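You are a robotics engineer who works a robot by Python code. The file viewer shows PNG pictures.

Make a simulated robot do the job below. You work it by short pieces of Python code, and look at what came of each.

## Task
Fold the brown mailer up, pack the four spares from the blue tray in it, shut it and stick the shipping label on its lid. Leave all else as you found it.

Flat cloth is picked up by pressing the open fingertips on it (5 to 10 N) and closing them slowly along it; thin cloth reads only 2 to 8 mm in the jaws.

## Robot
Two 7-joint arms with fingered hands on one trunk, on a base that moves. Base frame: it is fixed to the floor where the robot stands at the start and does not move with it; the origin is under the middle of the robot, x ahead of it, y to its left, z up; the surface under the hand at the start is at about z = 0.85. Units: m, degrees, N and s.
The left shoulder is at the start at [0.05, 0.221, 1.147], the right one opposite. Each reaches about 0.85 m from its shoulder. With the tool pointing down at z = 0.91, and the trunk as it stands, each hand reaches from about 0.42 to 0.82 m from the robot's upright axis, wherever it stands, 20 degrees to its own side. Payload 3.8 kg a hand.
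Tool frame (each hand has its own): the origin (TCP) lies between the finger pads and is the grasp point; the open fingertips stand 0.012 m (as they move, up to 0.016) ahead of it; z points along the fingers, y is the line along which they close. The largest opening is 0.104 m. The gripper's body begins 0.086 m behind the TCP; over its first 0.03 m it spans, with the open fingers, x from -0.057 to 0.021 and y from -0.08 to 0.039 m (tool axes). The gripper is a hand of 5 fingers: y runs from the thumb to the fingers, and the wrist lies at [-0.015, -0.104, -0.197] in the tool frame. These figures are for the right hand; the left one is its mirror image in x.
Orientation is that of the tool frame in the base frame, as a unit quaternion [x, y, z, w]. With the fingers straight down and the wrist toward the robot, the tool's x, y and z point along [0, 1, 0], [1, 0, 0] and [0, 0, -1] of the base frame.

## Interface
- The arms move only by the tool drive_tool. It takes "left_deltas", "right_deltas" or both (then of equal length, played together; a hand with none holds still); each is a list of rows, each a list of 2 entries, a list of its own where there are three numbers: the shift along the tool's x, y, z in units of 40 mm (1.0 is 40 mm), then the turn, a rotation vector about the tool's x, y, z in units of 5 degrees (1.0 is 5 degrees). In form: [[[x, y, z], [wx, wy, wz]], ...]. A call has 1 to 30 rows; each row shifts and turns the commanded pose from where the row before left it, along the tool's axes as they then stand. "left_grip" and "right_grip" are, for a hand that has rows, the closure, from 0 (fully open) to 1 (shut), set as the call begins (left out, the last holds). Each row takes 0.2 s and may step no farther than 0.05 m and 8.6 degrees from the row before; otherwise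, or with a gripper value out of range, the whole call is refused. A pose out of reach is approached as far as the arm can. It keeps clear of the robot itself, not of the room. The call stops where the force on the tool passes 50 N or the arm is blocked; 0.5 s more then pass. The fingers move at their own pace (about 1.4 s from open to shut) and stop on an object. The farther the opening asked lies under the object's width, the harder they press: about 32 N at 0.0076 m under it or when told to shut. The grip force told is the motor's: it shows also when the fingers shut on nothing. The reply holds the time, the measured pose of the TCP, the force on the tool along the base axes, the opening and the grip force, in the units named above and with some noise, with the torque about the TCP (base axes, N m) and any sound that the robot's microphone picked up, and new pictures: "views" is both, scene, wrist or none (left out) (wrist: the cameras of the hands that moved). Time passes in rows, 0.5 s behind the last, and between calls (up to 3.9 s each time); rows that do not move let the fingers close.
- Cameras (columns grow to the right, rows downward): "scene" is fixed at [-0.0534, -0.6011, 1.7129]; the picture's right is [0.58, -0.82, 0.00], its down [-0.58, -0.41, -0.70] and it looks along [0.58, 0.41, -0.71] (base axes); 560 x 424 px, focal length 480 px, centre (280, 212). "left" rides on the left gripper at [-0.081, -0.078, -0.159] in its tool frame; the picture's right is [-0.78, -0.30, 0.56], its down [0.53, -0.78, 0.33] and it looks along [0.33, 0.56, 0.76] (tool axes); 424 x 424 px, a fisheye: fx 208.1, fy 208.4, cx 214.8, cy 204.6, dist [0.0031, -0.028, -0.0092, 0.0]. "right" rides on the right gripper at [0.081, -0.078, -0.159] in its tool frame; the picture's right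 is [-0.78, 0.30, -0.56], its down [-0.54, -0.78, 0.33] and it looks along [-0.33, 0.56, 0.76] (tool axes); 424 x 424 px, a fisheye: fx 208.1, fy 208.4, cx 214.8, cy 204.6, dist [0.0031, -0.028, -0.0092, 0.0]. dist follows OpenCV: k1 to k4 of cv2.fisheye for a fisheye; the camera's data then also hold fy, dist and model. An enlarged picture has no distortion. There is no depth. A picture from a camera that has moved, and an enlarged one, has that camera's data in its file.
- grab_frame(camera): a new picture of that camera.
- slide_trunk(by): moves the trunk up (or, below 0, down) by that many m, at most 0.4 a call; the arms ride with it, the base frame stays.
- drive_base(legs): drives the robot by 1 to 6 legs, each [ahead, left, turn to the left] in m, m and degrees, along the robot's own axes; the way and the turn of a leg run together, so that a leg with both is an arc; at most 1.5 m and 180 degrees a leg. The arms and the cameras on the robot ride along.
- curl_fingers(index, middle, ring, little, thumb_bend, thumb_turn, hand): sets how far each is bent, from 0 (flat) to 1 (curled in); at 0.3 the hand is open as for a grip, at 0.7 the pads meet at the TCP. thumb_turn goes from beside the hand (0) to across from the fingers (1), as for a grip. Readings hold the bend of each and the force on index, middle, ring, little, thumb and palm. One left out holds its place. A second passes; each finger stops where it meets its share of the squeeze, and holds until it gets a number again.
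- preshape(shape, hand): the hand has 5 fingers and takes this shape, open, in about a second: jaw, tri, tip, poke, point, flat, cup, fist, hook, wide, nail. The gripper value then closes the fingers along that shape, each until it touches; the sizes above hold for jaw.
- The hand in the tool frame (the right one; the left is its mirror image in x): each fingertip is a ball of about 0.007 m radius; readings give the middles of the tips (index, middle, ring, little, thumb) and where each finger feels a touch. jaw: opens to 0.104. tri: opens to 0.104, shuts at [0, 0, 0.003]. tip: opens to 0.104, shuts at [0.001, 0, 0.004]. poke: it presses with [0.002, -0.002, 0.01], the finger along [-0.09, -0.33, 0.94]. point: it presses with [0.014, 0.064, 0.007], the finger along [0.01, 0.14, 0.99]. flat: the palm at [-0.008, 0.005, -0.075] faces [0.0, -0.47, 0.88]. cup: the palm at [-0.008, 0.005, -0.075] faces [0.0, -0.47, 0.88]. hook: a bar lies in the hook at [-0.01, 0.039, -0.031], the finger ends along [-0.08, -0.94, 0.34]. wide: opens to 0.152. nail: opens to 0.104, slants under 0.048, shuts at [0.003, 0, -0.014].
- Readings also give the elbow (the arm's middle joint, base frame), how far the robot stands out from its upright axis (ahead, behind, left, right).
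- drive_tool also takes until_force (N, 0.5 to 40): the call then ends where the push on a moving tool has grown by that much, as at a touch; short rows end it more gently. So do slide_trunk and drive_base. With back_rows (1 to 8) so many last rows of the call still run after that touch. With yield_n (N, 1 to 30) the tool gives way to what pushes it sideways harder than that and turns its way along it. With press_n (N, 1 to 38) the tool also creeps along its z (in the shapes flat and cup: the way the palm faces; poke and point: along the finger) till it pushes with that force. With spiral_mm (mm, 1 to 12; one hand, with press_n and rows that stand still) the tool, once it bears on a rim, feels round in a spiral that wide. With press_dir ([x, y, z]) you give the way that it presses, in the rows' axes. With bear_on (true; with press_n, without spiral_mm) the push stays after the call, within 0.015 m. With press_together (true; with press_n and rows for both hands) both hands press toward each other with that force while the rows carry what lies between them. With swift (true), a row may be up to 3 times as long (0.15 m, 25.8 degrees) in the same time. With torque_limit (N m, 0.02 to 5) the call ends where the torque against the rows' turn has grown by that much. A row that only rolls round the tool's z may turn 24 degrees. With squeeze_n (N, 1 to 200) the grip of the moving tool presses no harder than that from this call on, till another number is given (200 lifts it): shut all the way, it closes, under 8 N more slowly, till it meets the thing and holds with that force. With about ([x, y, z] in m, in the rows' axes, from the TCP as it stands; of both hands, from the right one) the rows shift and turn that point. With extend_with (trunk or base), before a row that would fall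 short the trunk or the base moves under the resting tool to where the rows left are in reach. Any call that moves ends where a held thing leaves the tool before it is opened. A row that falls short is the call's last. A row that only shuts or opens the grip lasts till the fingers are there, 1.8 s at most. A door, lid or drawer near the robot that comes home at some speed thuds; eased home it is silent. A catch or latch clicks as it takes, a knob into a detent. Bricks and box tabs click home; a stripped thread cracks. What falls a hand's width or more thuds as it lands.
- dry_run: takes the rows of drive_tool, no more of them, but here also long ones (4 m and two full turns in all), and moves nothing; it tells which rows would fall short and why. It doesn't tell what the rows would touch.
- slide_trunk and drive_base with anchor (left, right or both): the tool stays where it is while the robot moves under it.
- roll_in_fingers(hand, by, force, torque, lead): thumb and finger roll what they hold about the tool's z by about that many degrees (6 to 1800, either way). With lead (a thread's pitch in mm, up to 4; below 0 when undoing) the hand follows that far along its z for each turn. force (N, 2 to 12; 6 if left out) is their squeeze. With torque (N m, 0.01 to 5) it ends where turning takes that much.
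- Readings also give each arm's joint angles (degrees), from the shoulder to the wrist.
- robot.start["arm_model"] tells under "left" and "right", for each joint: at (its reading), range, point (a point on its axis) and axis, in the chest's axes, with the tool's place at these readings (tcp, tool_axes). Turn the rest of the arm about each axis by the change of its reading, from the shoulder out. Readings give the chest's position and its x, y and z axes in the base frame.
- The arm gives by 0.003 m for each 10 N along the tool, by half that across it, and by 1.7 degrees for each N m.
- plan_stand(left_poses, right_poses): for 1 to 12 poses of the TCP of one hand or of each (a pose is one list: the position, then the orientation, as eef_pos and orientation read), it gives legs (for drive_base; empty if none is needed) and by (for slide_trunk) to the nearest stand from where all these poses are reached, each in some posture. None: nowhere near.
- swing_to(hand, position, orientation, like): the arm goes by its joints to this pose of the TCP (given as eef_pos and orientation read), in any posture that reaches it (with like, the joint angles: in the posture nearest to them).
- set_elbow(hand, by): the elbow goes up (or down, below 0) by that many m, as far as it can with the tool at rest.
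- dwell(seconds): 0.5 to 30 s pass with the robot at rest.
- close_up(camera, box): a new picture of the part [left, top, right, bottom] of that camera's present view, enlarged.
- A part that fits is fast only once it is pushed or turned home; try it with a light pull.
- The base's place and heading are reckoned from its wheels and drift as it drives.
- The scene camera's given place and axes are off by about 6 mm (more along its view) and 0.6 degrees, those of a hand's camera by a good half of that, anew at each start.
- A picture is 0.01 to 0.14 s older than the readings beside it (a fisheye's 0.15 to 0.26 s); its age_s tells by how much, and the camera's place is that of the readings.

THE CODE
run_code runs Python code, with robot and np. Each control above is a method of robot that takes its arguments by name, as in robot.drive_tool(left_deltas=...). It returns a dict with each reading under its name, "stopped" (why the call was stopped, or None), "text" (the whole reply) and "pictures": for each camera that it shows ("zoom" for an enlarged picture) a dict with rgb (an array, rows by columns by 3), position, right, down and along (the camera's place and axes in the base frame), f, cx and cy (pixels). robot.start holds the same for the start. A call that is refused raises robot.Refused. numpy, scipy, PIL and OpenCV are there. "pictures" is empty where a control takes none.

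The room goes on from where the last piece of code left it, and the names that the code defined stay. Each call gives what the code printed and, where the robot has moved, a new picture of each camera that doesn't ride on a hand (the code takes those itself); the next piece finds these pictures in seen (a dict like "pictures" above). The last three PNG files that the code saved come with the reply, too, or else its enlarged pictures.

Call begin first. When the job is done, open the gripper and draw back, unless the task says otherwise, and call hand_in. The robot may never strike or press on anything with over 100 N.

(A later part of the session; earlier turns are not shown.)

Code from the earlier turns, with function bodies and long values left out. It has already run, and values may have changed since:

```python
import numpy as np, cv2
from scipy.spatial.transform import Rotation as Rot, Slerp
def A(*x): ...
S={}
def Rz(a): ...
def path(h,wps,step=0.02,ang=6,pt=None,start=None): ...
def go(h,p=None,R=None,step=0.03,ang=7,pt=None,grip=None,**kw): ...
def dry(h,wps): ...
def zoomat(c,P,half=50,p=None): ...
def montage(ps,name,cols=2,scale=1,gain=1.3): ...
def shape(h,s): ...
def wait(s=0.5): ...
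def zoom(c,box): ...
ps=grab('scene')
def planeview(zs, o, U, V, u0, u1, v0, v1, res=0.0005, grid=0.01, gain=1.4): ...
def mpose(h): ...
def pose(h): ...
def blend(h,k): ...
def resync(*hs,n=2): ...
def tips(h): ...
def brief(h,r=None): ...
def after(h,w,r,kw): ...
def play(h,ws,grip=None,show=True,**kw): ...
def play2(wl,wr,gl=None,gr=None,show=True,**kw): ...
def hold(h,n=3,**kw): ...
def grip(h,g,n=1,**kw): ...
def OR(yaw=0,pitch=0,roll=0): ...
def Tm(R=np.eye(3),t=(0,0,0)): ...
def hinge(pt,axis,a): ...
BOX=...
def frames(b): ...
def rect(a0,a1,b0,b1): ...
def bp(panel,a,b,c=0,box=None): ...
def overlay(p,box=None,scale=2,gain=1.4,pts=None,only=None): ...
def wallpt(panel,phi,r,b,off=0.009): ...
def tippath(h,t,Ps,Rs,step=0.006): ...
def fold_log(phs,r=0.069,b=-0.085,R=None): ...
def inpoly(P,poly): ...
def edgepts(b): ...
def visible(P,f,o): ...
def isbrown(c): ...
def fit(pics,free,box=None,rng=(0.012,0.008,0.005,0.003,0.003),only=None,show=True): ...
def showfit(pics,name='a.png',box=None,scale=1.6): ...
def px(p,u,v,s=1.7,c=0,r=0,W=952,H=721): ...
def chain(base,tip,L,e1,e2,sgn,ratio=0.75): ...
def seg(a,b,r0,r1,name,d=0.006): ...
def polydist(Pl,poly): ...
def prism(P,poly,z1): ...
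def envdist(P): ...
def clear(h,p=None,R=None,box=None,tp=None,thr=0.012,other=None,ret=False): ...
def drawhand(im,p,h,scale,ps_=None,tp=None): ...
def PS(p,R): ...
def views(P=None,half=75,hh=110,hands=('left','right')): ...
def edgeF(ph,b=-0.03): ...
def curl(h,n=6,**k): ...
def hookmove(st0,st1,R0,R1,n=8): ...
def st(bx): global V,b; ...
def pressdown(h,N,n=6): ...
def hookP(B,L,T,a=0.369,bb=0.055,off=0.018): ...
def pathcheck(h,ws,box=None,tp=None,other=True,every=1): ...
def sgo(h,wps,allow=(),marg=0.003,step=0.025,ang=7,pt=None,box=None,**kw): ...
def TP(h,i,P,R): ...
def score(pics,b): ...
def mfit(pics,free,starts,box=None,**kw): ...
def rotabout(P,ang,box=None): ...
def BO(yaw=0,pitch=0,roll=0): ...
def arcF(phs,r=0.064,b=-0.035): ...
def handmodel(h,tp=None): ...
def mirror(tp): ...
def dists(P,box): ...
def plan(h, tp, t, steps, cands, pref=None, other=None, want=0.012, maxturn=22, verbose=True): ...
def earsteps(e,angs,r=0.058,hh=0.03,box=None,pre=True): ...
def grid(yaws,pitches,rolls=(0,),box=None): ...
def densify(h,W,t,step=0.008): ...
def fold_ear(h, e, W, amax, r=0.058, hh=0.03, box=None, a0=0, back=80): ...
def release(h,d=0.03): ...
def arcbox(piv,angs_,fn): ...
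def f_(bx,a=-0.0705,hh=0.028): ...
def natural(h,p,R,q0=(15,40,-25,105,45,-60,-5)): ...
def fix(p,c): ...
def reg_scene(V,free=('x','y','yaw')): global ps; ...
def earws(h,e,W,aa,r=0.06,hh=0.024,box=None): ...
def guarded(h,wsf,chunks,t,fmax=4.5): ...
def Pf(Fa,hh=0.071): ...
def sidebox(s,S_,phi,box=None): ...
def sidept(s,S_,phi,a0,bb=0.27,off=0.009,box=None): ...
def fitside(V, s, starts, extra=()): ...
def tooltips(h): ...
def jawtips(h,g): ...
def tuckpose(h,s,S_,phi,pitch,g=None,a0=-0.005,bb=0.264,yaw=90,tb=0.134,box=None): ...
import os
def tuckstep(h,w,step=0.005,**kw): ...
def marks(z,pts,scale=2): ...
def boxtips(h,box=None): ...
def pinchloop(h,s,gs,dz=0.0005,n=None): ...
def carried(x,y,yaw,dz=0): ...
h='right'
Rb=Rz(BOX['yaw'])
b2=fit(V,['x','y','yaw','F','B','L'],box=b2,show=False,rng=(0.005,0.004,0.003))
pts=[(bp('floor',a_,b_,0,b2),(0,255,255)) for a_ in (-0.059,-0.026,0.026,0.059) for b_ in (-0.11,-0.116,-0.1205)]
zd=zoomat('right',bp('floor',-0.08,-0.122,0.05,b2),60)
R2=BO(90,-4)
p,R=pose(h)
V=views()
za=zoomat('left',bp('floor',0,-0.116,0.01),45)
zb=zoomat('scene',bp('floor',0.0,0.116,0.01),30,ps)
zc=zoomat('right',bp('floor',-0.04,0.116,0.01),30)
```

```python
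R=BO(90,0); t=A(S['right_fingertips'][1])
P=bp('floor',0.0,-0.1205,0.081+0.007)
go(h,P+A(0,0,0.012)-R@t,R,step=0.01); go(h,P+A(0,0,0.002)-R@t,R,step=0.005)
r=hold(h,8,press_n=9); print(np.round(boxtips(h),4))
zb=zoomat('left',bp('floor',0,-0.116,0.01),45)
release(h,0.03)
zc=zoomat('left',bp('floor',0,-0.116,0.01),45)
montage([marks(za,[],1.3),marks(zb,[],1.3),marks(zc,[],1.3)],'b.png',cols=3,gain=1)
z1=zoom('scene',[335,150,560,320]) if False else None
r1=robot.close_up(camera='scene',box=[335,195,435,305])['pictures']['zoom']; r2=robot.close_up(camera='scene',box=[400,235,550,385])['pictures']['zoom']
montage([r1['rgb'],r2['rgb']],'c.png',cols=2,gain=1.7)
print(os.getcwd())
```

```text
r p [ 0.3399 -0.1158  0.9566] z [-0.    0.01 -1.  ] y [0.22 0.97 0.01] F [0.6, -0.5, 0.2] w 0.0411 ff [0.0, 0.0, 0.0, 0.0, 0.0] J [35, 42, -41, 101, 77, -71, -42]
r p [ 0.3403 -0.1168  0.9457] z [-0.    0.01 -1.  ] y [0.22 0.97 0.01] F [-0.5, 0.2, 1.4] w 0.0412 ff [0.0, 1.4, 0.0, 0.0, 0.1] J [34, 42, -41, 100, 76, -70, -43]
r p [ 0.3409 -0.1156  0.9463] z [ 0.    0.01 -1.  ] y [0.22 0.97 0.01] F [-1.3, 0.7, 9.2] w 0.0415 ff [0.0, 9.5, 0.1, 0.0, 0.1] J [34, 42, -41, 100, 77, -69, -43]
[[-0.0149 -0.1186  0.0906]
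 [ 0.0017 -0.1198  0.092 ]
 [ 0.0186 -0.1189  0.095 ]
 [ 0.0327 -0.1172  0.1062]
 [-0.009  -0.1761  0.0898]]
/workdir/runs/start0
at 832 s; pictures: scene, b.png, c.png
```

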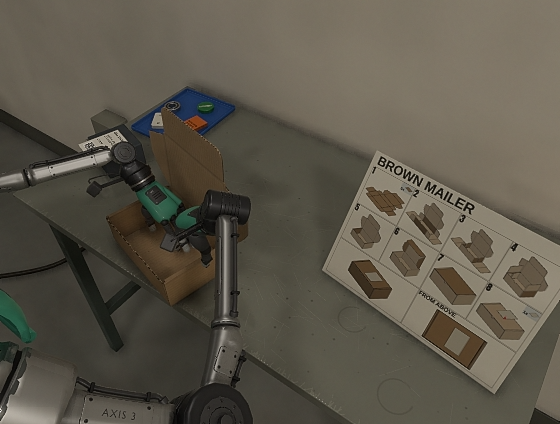

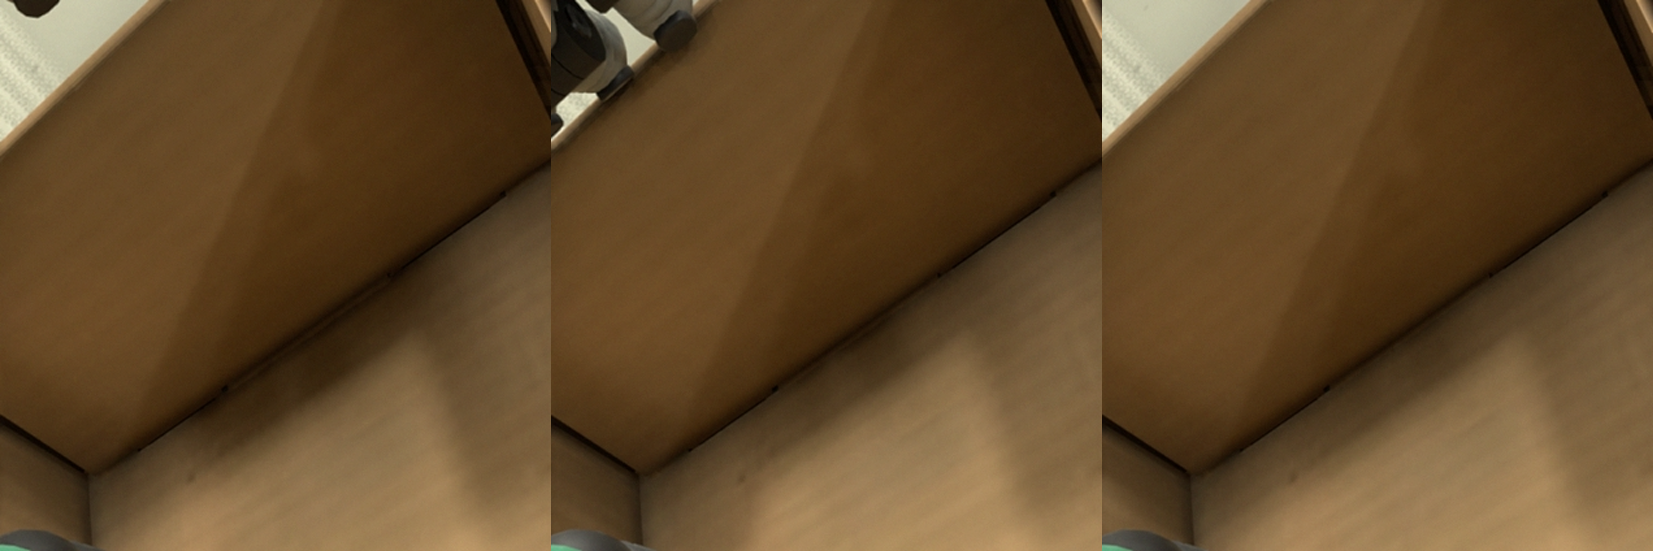

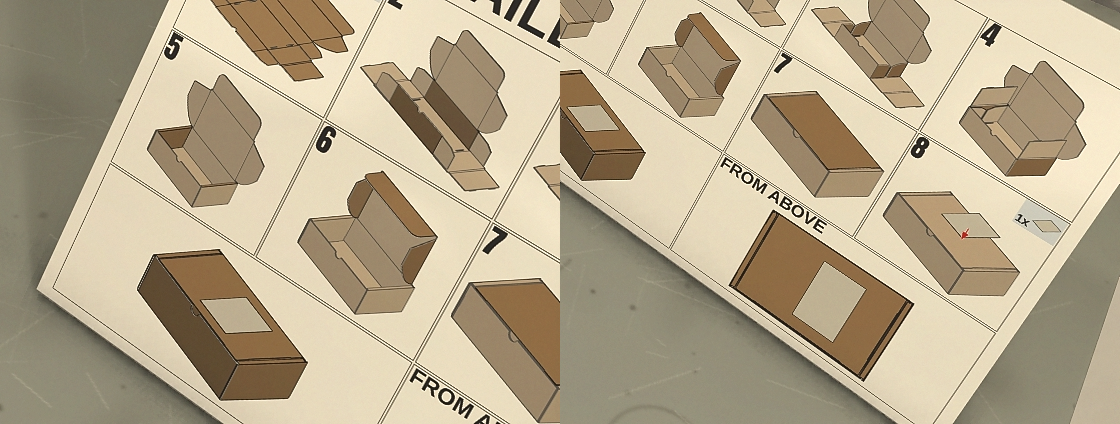

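```python
import pickle; pickle.dump(dict(BOX),open('box5.pkl','wb'))
h='right'; p,R=pose(h)
sgo(h,[(bp('floor',-0.02,-0.25,0.16),BO(80,30))])
shape(h,'point'); hold(h,3); tr_=A(S['right_fingertips'][0]); print(tr_)
fang=[-14,0,20,40,60,80,100,115,128]
def flapbox(e,D,box=None):
    bx=dict(BOX if box is None else box); bx[e]=max(D,0)
    B0,L0=bx['B'],bx['L']
    bx['B']=np.interp(D,[0,15,60,100,128],[B0,90,90,88,86]); bx['L']=np.interp(D,[0,15,60,100,128],[L0,2,2,0,-3]); return bx
def flapsteps(e,aa,r=0.052,ra=0.09,box=None):
    s=1 if e[1]=='L' else -1; out=[]
    for D in aa:
        bx=flapbox(e,D,box); b2=dict(bx); b2[e]=D
        out.append((bp(e,0.161+ra,s*(0.115+r),-0.009,b2),bx,{e:['idx3','idx2']}))
    return out
candsR=grid(range(30,131,10),range(10,91,10),(-45,-30,-15,0,15,30,45))
W=plan(h,None,tr_,flapsteps('DR',fang),candsR,pref=lambda c: ((c[0]-80)/40)**2*0.2+((c[1]-40)/40)**2*0.2+(c[2]/20)**2*0.1,other=pose('left'))
print(dry(h,W))
for D in (0,20,128): print(D,clear('left',box=flapbox('DR',D),thr=0.03))
```

```text
r p [ 0.3069 -0.2159  1.0122] z [ 0.2   0.46 -0.86] y [0.34 0.8  0.5 ] F [0.1, 0.6, -0.3] w 0.0422 ff [0.1, 0.0, 0.0, 0.1, 0.0] J [-5, 58, -3, 108, 117, -55, -70]
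r p [ 0.3068 -0.2155  1.0118] z [ 0.19  0.46 -0.87] y [0.34 0.8  0.5 ] F [-0.5, 0.2, -0.2] w 0.096 ff [0.0, 0.0, 0.0, 0.1, 0.0] J [-5, 58, -3, 108, 117, -55, -70]
[ 0.0138  0.0635 -0.0018]
0 (80, 50, 0) 0.1 {'DR': (11, 'th3')}
1 (70, 50, 15) 0.1 {'DR': (12, 'idx1')}
2 (80, 50, 0) 0.0 {}
3 (80, 50, 0) 0.0 {}
4 (80, 50, 0) 0.0 {}
5 (80, 50, 0) 0.0 {}
6 (80, 50, 0) 0.0 {}
7 (80, 50, 0) 0.0 {}
8 (80, 50, 0) 0.0 {}
every row is in reach
right fingertips at the last pose, as now bent (base frame): [[0.413, -0.072, 1.025], [0.401, -0.162, 1.008], [0.411, -0.173, 1.009], [0.422, -0.182, 1.012], [0.393, -0.108, 1.018]]
0 table:th3 3,idx3 3,mid3 4,ring3 7 | floor:th3 0,idx3 0,mid3 1,ring3 5 | B:lit3 13,lit2 13,lit1 16,palm 24 | L:lit1 18,palm 20,lit2 20,wrist 30 | BL:th3 26,th2 26 | FL:th2 26,th3 26,th1 30 | SL:th2 28,th3 28 | PL:th1 28 | IL:th2 22,th3 22,th1 26 | DL:wrist 20
20 table:th3 3,idx3 3,mid3 4,ring3 7 | floor:th3 0,idx3 0,mid3 1,ring3 5 | B:lit2 11,lit3 11,lit1 12,palm 19 | L:palm 12,lit1 13,wrist 15,lit2 16 | T:wrist 24 | BL:th2 26,th3 26,th1 30 | FL:th2 26,th3 26,th1 30 | SL:th2 28,th3 28 | PL:th1 28 | IL:th2 22,th3 22,th1 26 | DL:wrist 2
128 table:th3 3,idx3 3,mid3 4,ring3 7 | floor:th3 0,idx3 0,mid3 1,ring3 5 | B:lit3 13,lit2 14,lit1 16,palm 24 | L:lit1 19,lit2 21,palm 21 | BL:th3 26,th2 26 | FL:th2 26,th3 26,th1 30 | SL:th2 28,th3 28 | PL:th1 28 | IL:th2 22,th3 22,th1 26 | DL:wrist 27
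at 836 s; pictures: scene
```

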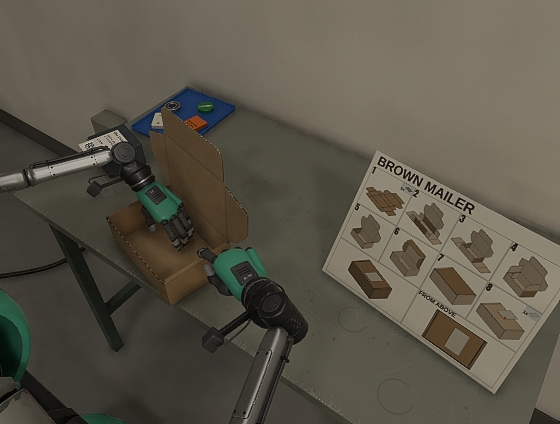

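```python
def flapws(h,e,W,aa,t,box,r=0.052,ra=0.09):
    sl=Slerp(fang,Rot.from_matrix([w[1] for w in W]))
    return [(s[0]-R@t,R) for s,R in zip(flapsteps(e,aa,r,ra,box),sl(np.clip(aa,fang[0],fang[-1])).as_matrix())]
p0,R0=W[0]
wp=[(p0+Rb@A(-0.05,-0.05,0),R0),(p0+Rb@A(0.004,-0.045,0),R0),(p0,R0)]
sgo(h,wp,step=0.015); bx=dict(BOX)
ok=guarded(h,lambda aa: flapws(h,'DR',W,aa,tr_,bx),[[0,10,20],[30,40,50]],tr_,fmax=4)
V=views(bp('floor',0.05,-0.02,0.14),half=85); b2=mfit(V,['DR','B','L','DL','T'],[dict(DR=45,B=90,L=2),dict(DR=30,B=90,L=10)]); showfit(V,'a.png',box=b2,scale=1.4); brief('left')
```

```text
r p [ 0.4532 -0.2001  0.9699] z [ 0.3   0.7  -0.65] y [0.25 0.59 0.76] F [-0.7, 0.6, -0.2] w 0.096 ff [0.1, 0.0, 0.0, 0.0, 0.0] J [30, 30, -15, 56, 122, -73, -97]
    20 F [0.6, -0.4, -0.9] ff [1.6, 0.1, 0.0, 0.0, 0.0, 0.0] J [18, 34, -12, 72, 125, -67, -94]
    50 F [2.2, -3.4, 0.4] ff [4.3, 0.0, 0.0, 0.0, 0.0, 0.0] J [12, 34, -11, 79, 124, -64, -93]
GUARD
mfit {'DR': 25.9, 'B': 92.0, 'L': 13.2, 'DL': -2.7, 'T': 1.1} [453, 518]
l p [0.4052 0.0625 0.8652] z [ 0.01 -0.01 -1.  ] y [-0.05 -1.    0.01] F [-0.6, 0.5, 21.1] w 0.0769 ff [1.8, 10.5, 0.0, 0.0, 9.6] J [43, 18, -44, 61, 75, -74, -74]
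at 843 s; pictures: scene, a.png
```

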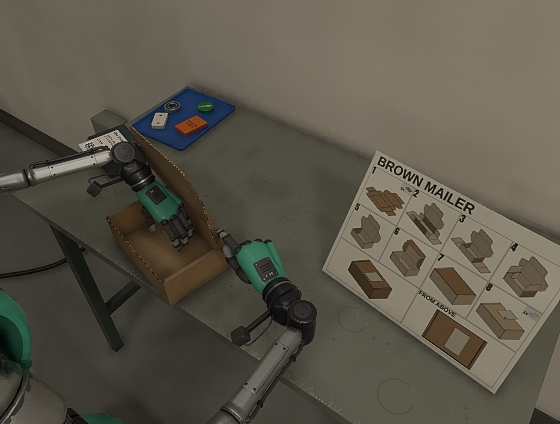

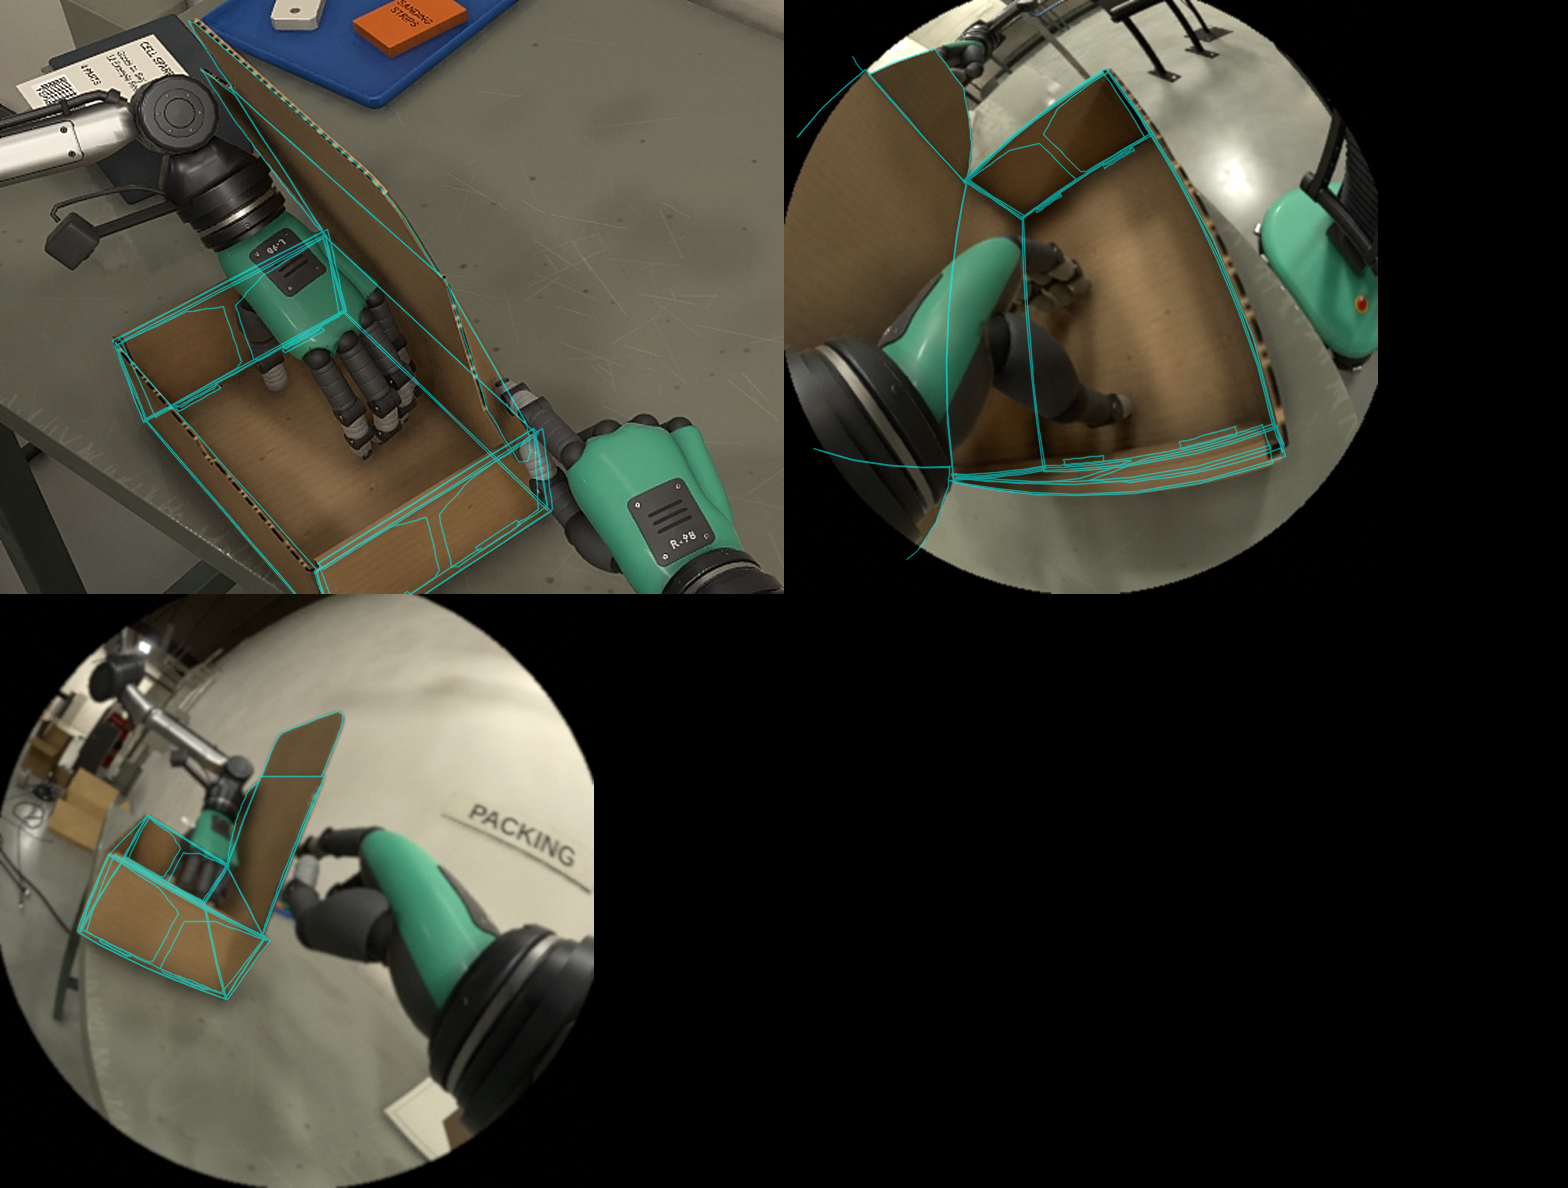

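```python
def flapbox(e,D,box=None):
    bx=dict(BOX if box is None else box); bx[e]=max(D,0)
    bx['B']=np.interp(D,[0,8,80,100,115,128],[87,92,92,91,88,86]); bx['L']=np.interp(D,[0,8,22,60,80,100,128],[0,4,13,13,9,4,-1]); return bx
ok=guarded(h,lambda aa: flapws(h,'DR',W,aa,tr_,bx),[[30,40,50],[60,70,80]],tr_,fmax=5)
V=views(bp('floor',0.05,-0.02,0.14),half=85); b2=mfit(V,['DR','B','L'],[dict(DR=80,B=92,L=9),dict(DR=70,B=92,L=13)])
if ok:
    ok=guarded(h,lambda aa: flapws(h,'DR',W,aa,tr_,bx),[[90,100],[110,118]],tr_,fmax=5)
    V=views(bp('floor',0.05,-0.02,0.14),half=85); b2=mfit(V,['DR','B','L'],[dict(DR=118,B=88,L=2),dict(DR=108,B=86,L=-5)])
showfit(V,'a.png',box=b2,scale=1.4)
```

```text
50 F [2.8, -3.5, 3.3] ff [4.4, 0.1, 0.0, 0.0, 0.0, 0.0] J [7, 34, -9, 83, 125, -63, -94]
    80 F [0.6, -2.0, 0.0] ff [1.9, 0.1, 0.1, 0.0, 0.0, 0.1] J [7, 33, -11, 86, 122, -60, -93]
mfit {'DR': 86.4, 'B': 91.3, 'L': 9.8} [482, 478]
    100 F [-0.5, -2.0, -0.6] ff [1.4, 0.0, 0.0, 0.1, 0.0, 0.0] J [9, 33, -13, 86, 122, -58, -92]
    118 F [-1.4, -1.9, 0.8] ff [1.9, 0.0, 0.0, 0.1, 0.1, 0.0] J [14, 31, -16, 83, 120, -58, -91]
mfit {'DR': 119.5, 'B': 91.4, 'L': -3.0} [479, 468]
at 849 s; pictures: scene, a.png
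```

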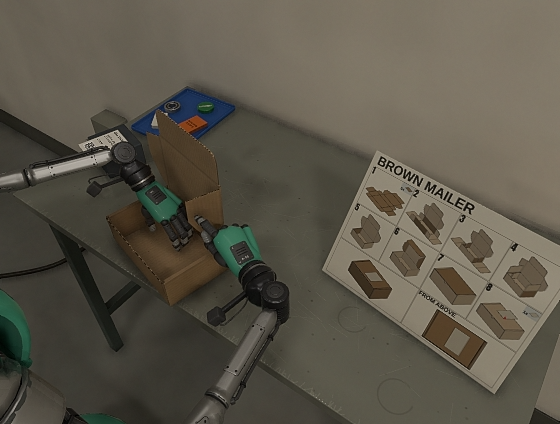

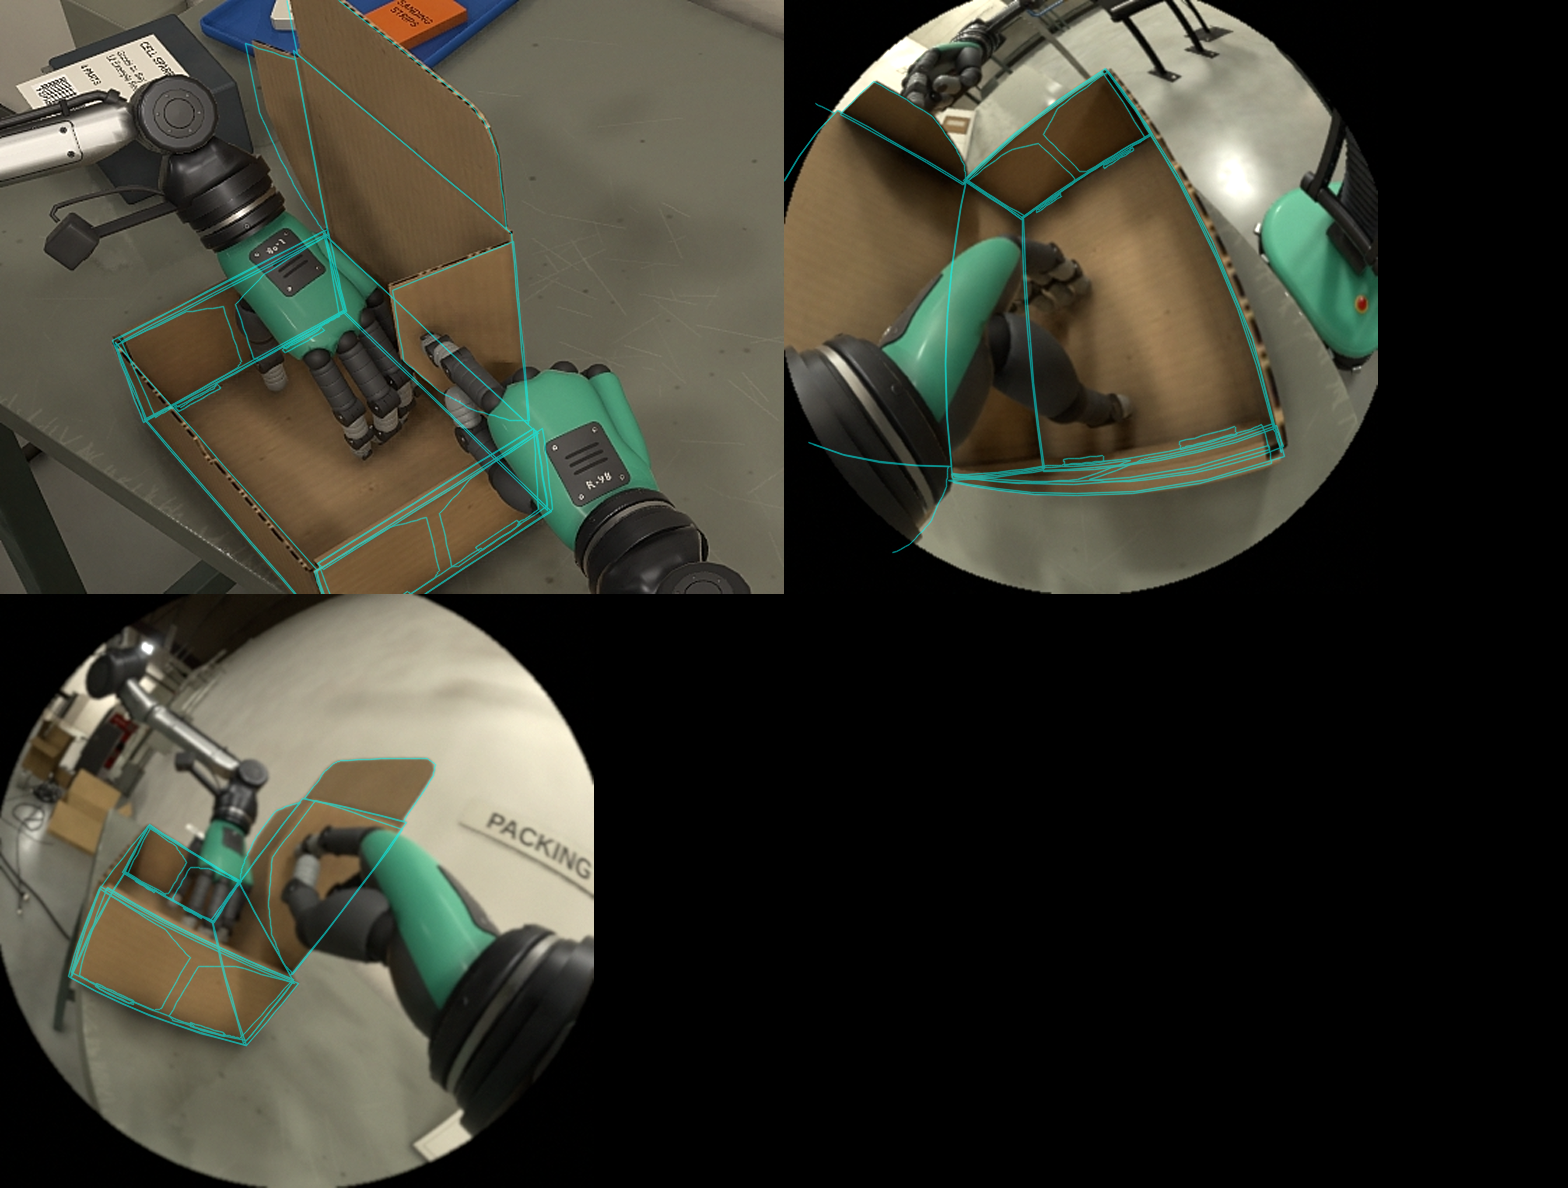

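```python
b3=dict(b2)
def flapdirect(h,e,D,R,t,box,r=0.052,ra=0.09):
    s=1 if e[1]=='L' else -1; bb=dict(box); bb[e]=D
    return (bp(e,0.161+ra,s*(0.115+r),-0.009,bb)-R@t,R)
R=pose(h)[1]; b3.update(L=0)
play(h,densify(h,[flapdirect(h,'DR',D,R,tr_,b3) for D in (105,90,75,60)],tr_)); wait()
V=views(bp('floor',0.05,-0.02,0.14),half=85); BOX.update(mfit(V,['DR','B','L','DL','T','F'],[dict(DR=85,B=91,L=0),dict(DR=75,B=91,L=0)])); showfit(V,'a.png',scale=1.4)
```

```text
r p [ 0.3812 -0.1673  0.9719] z [ 0.3   0.71 -0.64] y [0.24 0.59 0.77] F [0.3, 0.4, -0.5] w 0.0959 ff [0.0, 0.0, 0.0, 0.1, 0.0] J [11, 34, -11, 81, 123, -63, -92]
mfit {'DR': 80.2, 'B': 90.4, 'L': 1.1, 'DL': -3.0, 'T': -0.8, 'F': 88.2} [500, 493]
at 852 s; pictures: scene, a.png
```

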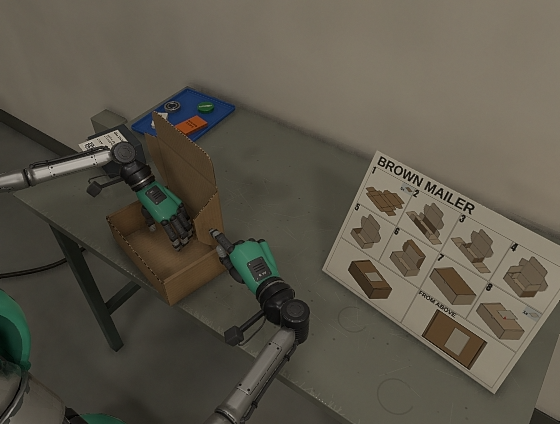

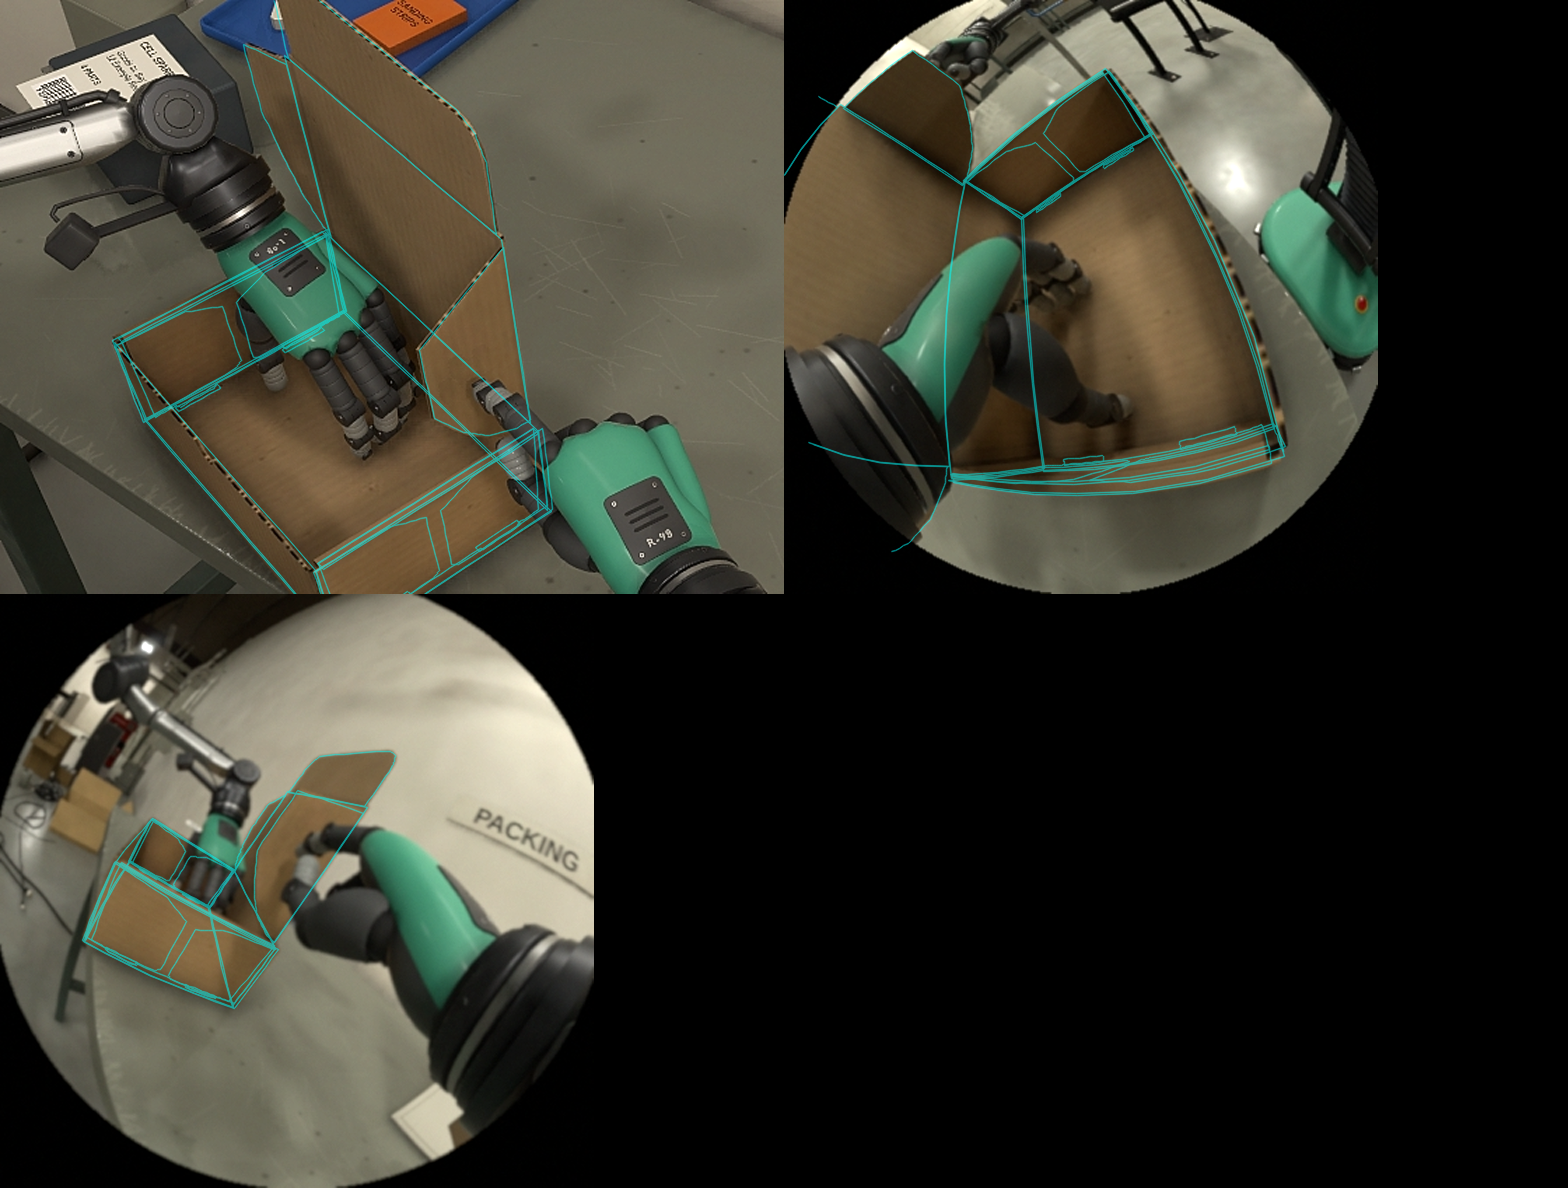

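```python
def flapto(h,e,R,t,Dmax,box):
    ws=[]
    for D in [80,95,110,Dmax]:
        bb=dict(box); bb['L']=box['L']+np.interp(D,[90,120,128],[0,-3.5,-5]); ws.append(flapdirect(h,e,D,R,t,bb))
    play(h,densify(h,ws,t)); 
    play(h,densify(h,ws[-2::-1]+[flapdirect(h,e,62,R,t,box)],t),show=False); wait()
flapto(h,'DR',R,tr_,124,BOX)
V=views(bp('floor',0.05,-0.02,0.14),half=85); BOX.update(mfit(V,['DR','B','L'],[dict(DR=85,B=91,L=0)]))
```

```text
r p [ 0.3937 -0.1158  0.9764] z [ 0.3   0.71 -0.64] y [0.25 0.59 0.77] F [-0.5, -2.3, -1.1] w 0.0001 ff [2.1, 0.1, 0.0, 0.0, 0.0] J [14, 30, -16, 83, 120, -58, -90]
mfit {'DR': 86.4, 'B': 90.4, 'L': 0.9} [498]
at 857 s; pictures: scene, 1137_zoom.png
```

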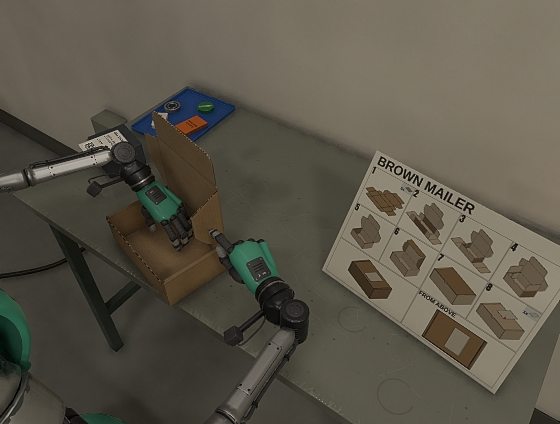

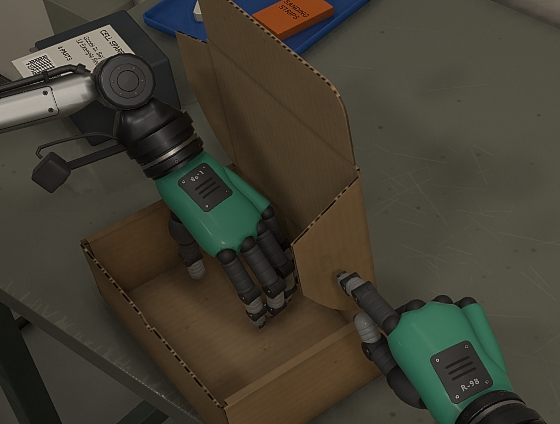

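```python
tpR=jawtips('right',0.25)
res=[]
b124=dict(BOX); b124.update(DL=126,L=-3,B=91)
for yaw in (50,60,70,80,90,100):
  for a0 in (-0.005,0.005,0.015,0.022):
    for b0 in (-0.01,0.0,0.01,0.02,0.03,0.04,0.05):
        P=bp('floor',a0,b0,0.0125); R=BO(yaw,0)
        D,nm=clear('right',P,R,tp=tpR,ret=True)
        if min(D[k].min() for k in ('B','L','F','IL','IR'))<0.004: continue
        dr=D['DR'].min()
        dl=clear('right',P,R,tp=tpR,box=b124,ret=True)[0]['DL'].min()
        lean=None
        for Lx in range(2,40,2):
            bb=dict(BOX); bb.update(B=92,L=Lx); D2,_=clear('right',P,R,tp=tpR,box=bb,ret=True)
            if min(D2['L'].min(),D2['T'].min())<0: lean=Lx; break
        drl=D2['DR'].min()
        res.append((yaw,a0,b0,round(dr*1000),round(drl*1000),round(dl*1000),lean,nm[D2['L'].argmin()]))
for r_ in res:
    if r_[3]>3 and r_[5]>3: print(r_)
```

```text
(50, -0.005, -0.01, 5, -10, 67, 28, 'wrist')
(50, -0.005, 0.0, 7, -9, 59, 28, 'wrist')
(50, -0.005, 0.01, 11, -4, 51, 28, 'wrist')
(50, -0.005, 0.02, 16, 2, 44, 28, 'wrist')
(50, -0.005, 0.03, 22, 10, 37, 28, 'wrist')
(50, -0.005, 0.04, 29, 18, 30, 28, 'wrist')
(50, -0.005, 0.05, 37, 26, 24, 28, 'wrist')
(60, -0.005, 0.03, 6, -1, 35, 22, 'wrist')
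(60, -0.005, 0.04, 14, 8, 29, 22, 'wrist')
(60, -0.005, 0.05, 23, 18, 21, 22, 'wrist')
(60, 0.005, 0.04, 10, 6, 24, 18, 'wrist')
(60, 0.005, 0.05, 20, 16, 17, 18, 'wrist')
(70, -0.005, 0.04, 6, 4, 27, 14, 'wrist')
(70, -0.005, 0.05, 16, 14, 20, 14, 'wrist')
(70, 0.005, 0.04, 5, 3, 22, 10, 'wrist')
(70, 0.005, 0.05, 15, 13, 15, 10, 'wrist')
(80, -0.005, 0.04, 6, 5, 24, 6, 'wrist')
(80, 0.005, 0.04, 6, 5, 21, 2, 'wrist')
at 857 s; pictures: none, as the robot has not moved
```

```python
h='right'; p,R=pose(h)
sgo(h,[(p+Rb@A(-0.03,-0.05,0),R),(A(0.25,-0.25,1.02),OR(60,20))]); shape(h,'jaw'); grip(h,0.25)
h='left'; release(h,0.0); p,R=pose(h)
sgo(h,[(p+Rb@A(-0.015,0,0.03),R),(p+Rb@A(-0.015,0,0.095),R)],allow=('floor','table'))
V=views(bp('floor',0.05,-0.02,0.1),half=85); BOX.update(mfit(V,['x','y','yaw','DR','B','L','DL','F'],[{}])); Rb=Rz(BOX['yaw'])
pg=bp('floor',-0.012,0.1218,0.045); Rg=BO(-88,2)
grip(h,0.65); sgo(h,[(pg+A(0,0,0.06),Rg),(pg,Rg)],step=0.015)
r=grip('left',1.0,n=3,squeeze_n=12); hold('left',2)
V=views(bp('floor',0.05,-0.02,0.1),half=85); BOX.update(mfit(V,['x','y','yaw'],[{},{'yaw':BOX['yaw']+5,'x':BOX['x']+0.01}]))
pg,Rg=pose('left'); T0=Tm(Rz(BOX['yaw']),(BOX['x'],BOX['y'],BOX['z']))
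x0,y0,w0=BOX['x'],BOX['y'],BOX['yaw']
wp=[carried(x0+(0.40-x0)*s,y0+(0.02-y0)*s,w0+(12-w0)*s,0.0005) for s in np.linspace(0,1,7)[1:]]
play('left',path('left',wp,step=0.006,ang=2.5)); wait()
p,R=pose('left'); tuckstep('left',(p,R,0.8),squeeze_n=200); tuckstep('left',(p,R,0.62))
BOX.update(x=0.40,y=0.02,yaw=12); go('left',p+A(0,0,0.07),R,step=0.015); wait()
V=views(bp('floor',0.05,0,0.1),half=85); BOX.update(mfit(V,['x','y','yaw','DR','B','L','DL','F'],[{},{'yaw':8,'x':0.392},{'yaw':16,'x':0.408}])); Rb=Rz(BOX['yaw']); showfit(V,'a.png',scale=1.4)
```

```text
r p [ 0.2506 -0.251   1.0204] z [ 0.18  0.29 -0.94] y [0.47 0.81 0.34] F [0.6, -0.5, 0.7] w 0.0961 ff [0.0, 0.1, 0.1, 0.0, 0.0] J [-38, 64, 26, 124, 110, -48, -58]
r p [ 0.251  -0.252   1.0198] z [ 0.18  0.3  -0.94] y [0.47 0.81 0.34] F [0.2, 0.2, 0.9] w 0.0771 ff [0.0, 0.0, 0.1, 0.0, 0.0] J [-38, 65, 26, 124, 111, -48, -59]
l p [0.3925 0.0672 0.96  ] z [ 0.01 -0.01 -1.  ] y [-0.05 -1.    0.01] F [0.7, 0.8, 0.1] w 0.0776 ff [0.1, 0.0, 0.0, 0.1, 0.0] J [45, 24, -41, 79, 76, -82, -61]
mfit {'x': 0.3829, 'y': 0.0253, 'yaw': -13.4, 'DR': 87.0, 'B': 89.7, 'L': 1.7, 'DL': -1.4, 'F': 88.0} [513]
l p [0.3924 0.0675 0.9596] z [ 0.01 -0.01 -1.  ] y [-0.05 -1.    0.01] F [-0.7, -0.6, -0.3] w 0.0373 ff [0.0, 0.0, 0.0, 0.1, 0.0] J [45, 24, -41, 79, 76, -82, -61]
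l p [0.3983 0.1469 0.895 ] z [-0.01 -0.03 -1.  ] y [-0.19 -0.98  0.03] F [-0.4, 0.0, 0.3] w 0.0374 ff [0.0, 0.0, 0.1, 0.1, 0.1] J [44, 26, -39, 63, 81, -86, -85]
l p [0.3984 0.147  0.8949] z [-0.01 -0.03 -1.  ] y [-0.19 -0.98  0.03] F [0.2, 0.4, 0.4] w 0.0045 ff [6.0, 4.2, 1.1, 0.0, 11.4] J [44, 26, -39, 63, 81, -86, -85]
l p [0.3984 0.1467 0.895 ] z [-0.01 -0.03 -1.  ] y [-0.19 -0.98  0.03] F [0.3, 0.8, 0.4] w 0.0041 ff [6.2, 4.7, 1.0, 0.1, 11.8] J [44, 26, -39, 63, 81, -86, -85]
mfit {'x': 0.3869, 'y': 0.0273, 'yaw': -11.3} [498, 504]
l p [0.3634 0.1334 0.8978] z [ 0.   -0.04 -1.  ] y [ 0.2  -0.98  0.04] F [-0.1, 0.3, -0.8] w 0.0038 ff [6.3, 4.7, 1.1, 0.1, 12.0] J [29, 36, -35, 89, 76, -70, -56]
l p [0.3636 0.1333 0.898 ] z [ 0.01 -0.04 -1.  ] y [ 0.2  -0.98  0.04] F [0.5, -0.4, -0.4] w 0.0191 ff [0.0, 0.1, 0.0, 0.1, 0.0] J [29, 36, -35, 89, 76, -70, -56]
l p [0.364  0.1332 0.8973] z [ 0.01 -0.04 -1.  ] y [ 0.2  -0.98  0.04] F [-0.2, -0.4, 0.1] w 0.0354 ff [0.0, 0.0, 0.1, 0.1, 0.0] J [30, 36, -35, 88, 76, -70, -56]
l p [0.3653 0.1335 0.9668] z [ 0.   -0.03 -1.  ] y [ 0.21 -0.98  0.03] F [0.0, -0.3, 0.3] w 0.0358 ff [0.1, 0.1, 0.0, 0.1, 0.0] J [34, 38, -33, 96, 77, -76, -48]
mfit {'x': 0.4017, 'y': 0.02, 'yaw': 12.8, 'DR': 86.2, 'B': 91.1, 'L': 0.6, 'DL': -4.0, 'F': 88.0} [497, 503, 515]
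at 879 s; pictures: scene, a.png
```

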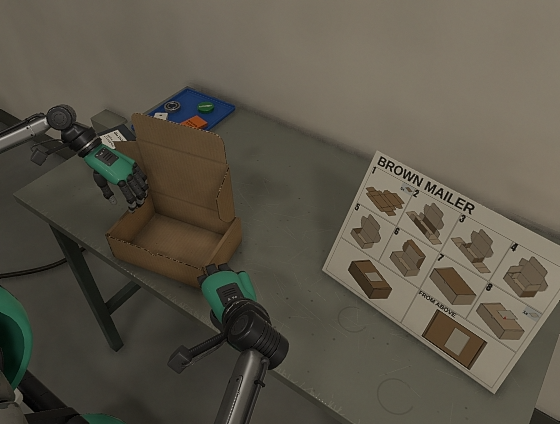

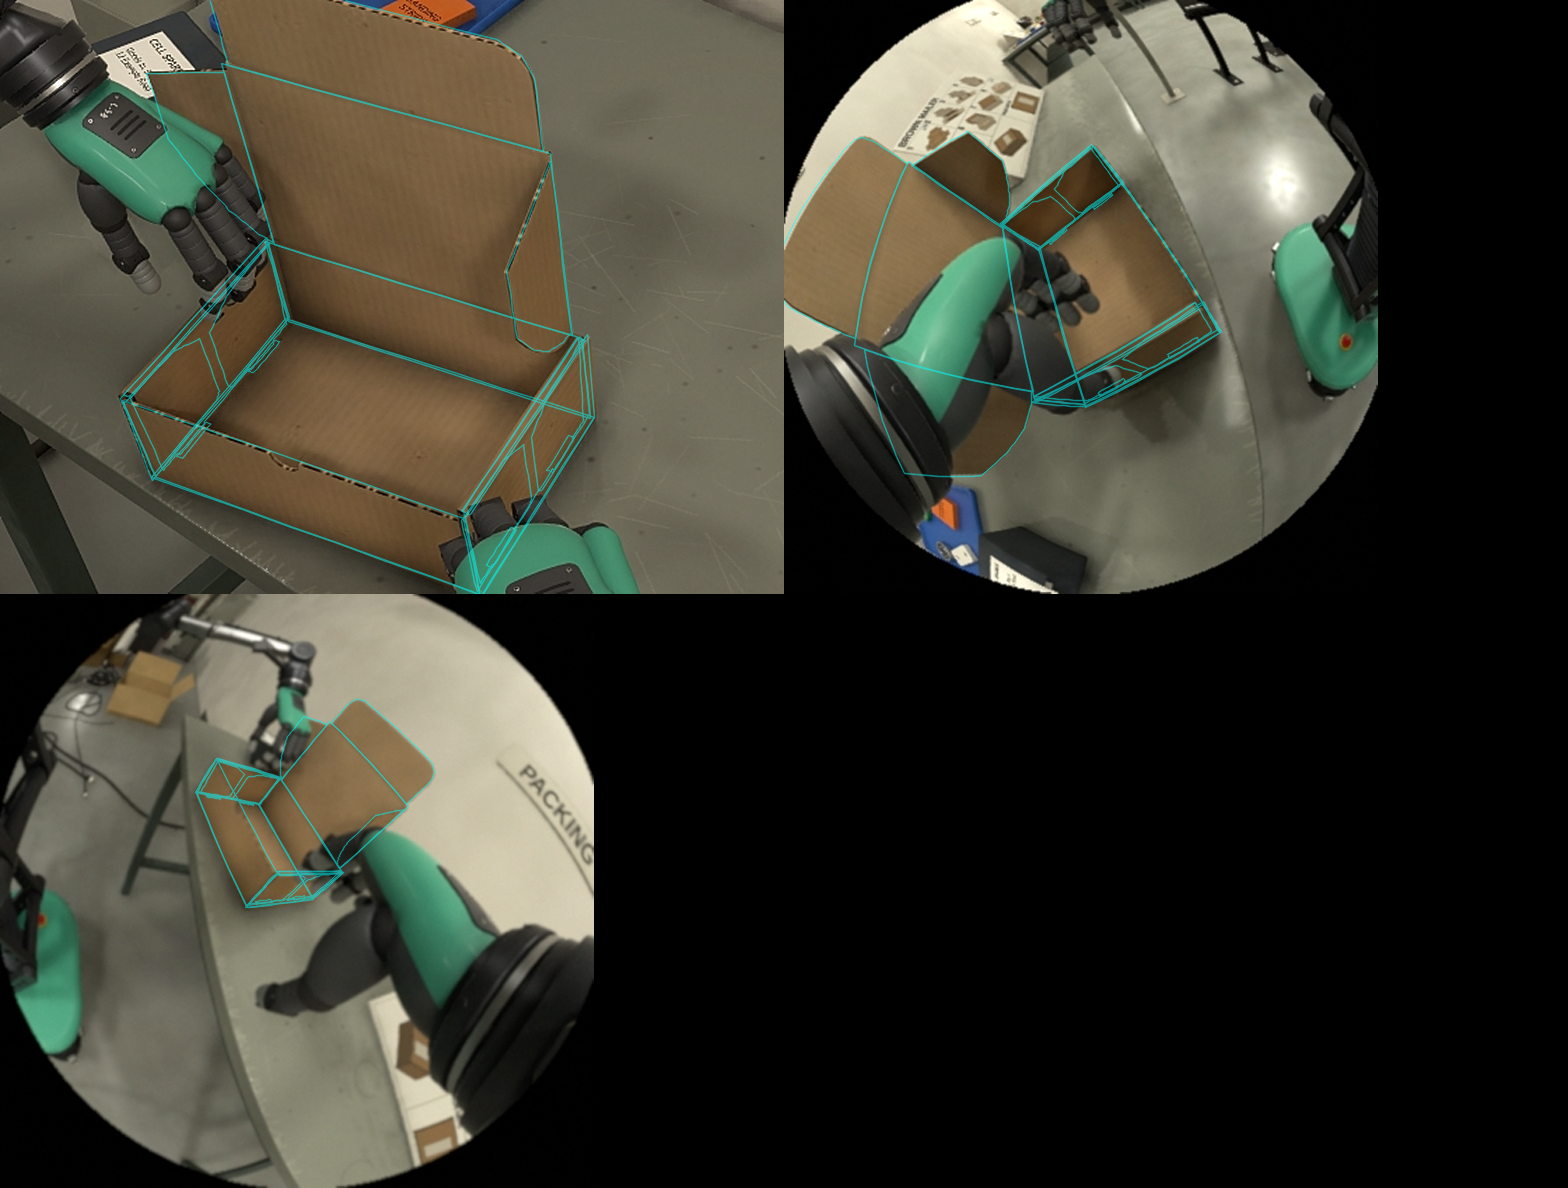

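```python
h='left'; p,R=pose(h)
sgo(h,[(p+Rb@A(-0.01,0.05,0.03),R),(bp('floor',-0.03,0.27,0.16),BO(-80,35))]); shape(h,'point'); hold(h,3); tl=A(S['left_fingertips'][0])
P=bp('floor',0.003,0.048,0.0125); R=BO(70,0)
sgo('right',[(P+Rb@A(-0.07,-0.03,0.125),BO(60,5)),(P+Rb@A(-0.008,0,0.10),R),(P+A(0,0,0.02),R),(P+A(0,0,0.001),R)],allow=('floor','table'),step=0.018)
pressdown('right',22)
V=views(bp('floor',0.05,0,0.1),half=85); BOX.update(mfit(V,['x','y','yaw','DR','B','L','DL','F'],[{}])); Rb=Rz(BOX['yaw'])
def flapbox(e,D,box=None):
    bx=dict(BOX if box is None else box); bx[e]=max(D,0)
    bx['B']=np.interp(D,[0,5,128],[91,92,91]); bx['L']=np.interp(D,[0,8,22,60,80,100,120,128],[0,6,13,13,9.5,3,-3,-5]); return bx
candsL=grid(range(-130,-29,10),range(10,91,10),(-30,-15,0,15,30))
W=plan('left',None,tl,flapsteps('DL',fang),candsL,pref=lambda c: ((c[0]+80)/40)**2*0.2+((c[1]-45)/40)**2*0.2+(c[2]/20)**2*0.1,other=pose('right'))
p0,R0=W[0]; wp=[(p0+Rb@A(-0.05,0.05,0),R0),(p0+Rb@A(0.004,0.04,0),R0),(p0,R0)]
print(dry('left',wp+W[1:])); ws=path('left',wp,0.01,7); best=pathcheck('left',ws,None)
print({n:(round(v[0]*1000),v[1],v[2]) for n,v in best.items() if v[0]<0.05},len(ws))
```

```text
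l p [0.3133 0.2782 1.0158] z [ 0.23 -0.52 -0.82] y [ 0.32 -0.76  0.57] F [0.4, -0.2, -0.1] w 0.0359 ff [0.0, 0.0, 0.0, 0.0, 0.0] J [-6, 48, 10, 99, 117, -70, -77]
l p [0.3138 0.2768 1.0146] z [ 0.22 -0.52 -0.82] y [ 0.32 -0.76  0.57] F [1.1, -0.5, 0.8] w 0.0962 ff [0.1, 0.1, 0.1, 0.1, 0.0] J [-6, 48, 10, 99, 117, -70, -77]
r p [0.3928 0.065  0.8654] z [-0. -0. -1.] y [ 0.12  0.99 -0.  ] F [0.4, 0.7, -0.5] w 0.076 ff [0.0, 0.1, 0.0, 0.0, 0.0] J [46, 8, -56, 62, 67, -61, -50]
r p [0.3941 0.0669 0.8642] z [ 0.01  0.01 -1.  ] y [0.12 0.99 0.01] F [-1.7, -3.1, 24.7] w 0.0797 ff [0.1, 13.1, 0.0, 0.1, 11.2] J [46, 8, -55, 61, 67, -60, -51]
mfit {'x': 0.4014, 'y': 0.0202, 'yaw': 12.6, 'DR': 85.7, 'B': 90.2, 'L': 1.9, 'DL': -2.0, 'F': 89.1} [485]
0 (-80, 50, 0) 0.1 {}
1 (-80, 50, 0) 0.0 {'DL': (12, 'idx1')}
2 (-80, 50, 0) 0.0 {}
3 (-80, 50, 0) 0.0 {}
4 (-80, 50, 0) 0.0 {}
5 (-80, 50, 0) 0.0 {}
6 (-80, 50, 0) 0.0 {}
7 (-80, 50, 0) 0.0 {}
8 (-80, 50, 0) 0.0 {}
every row is in reach
left fingertips at the last pose, as now bent (base frame): [[0.42, 0.116, 1.025], [0.407, 0.207, 1.008], [0.42, 0.218, 1.008], [0.43, 0.226, 1.012], [0.4, 0.153, 1.017]]
{'L': (45, 'idx3', 20), 'DL': (9, 'idx2', 20)} 21
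at 892 s; pictures: scene, 1173_zoom.png
```

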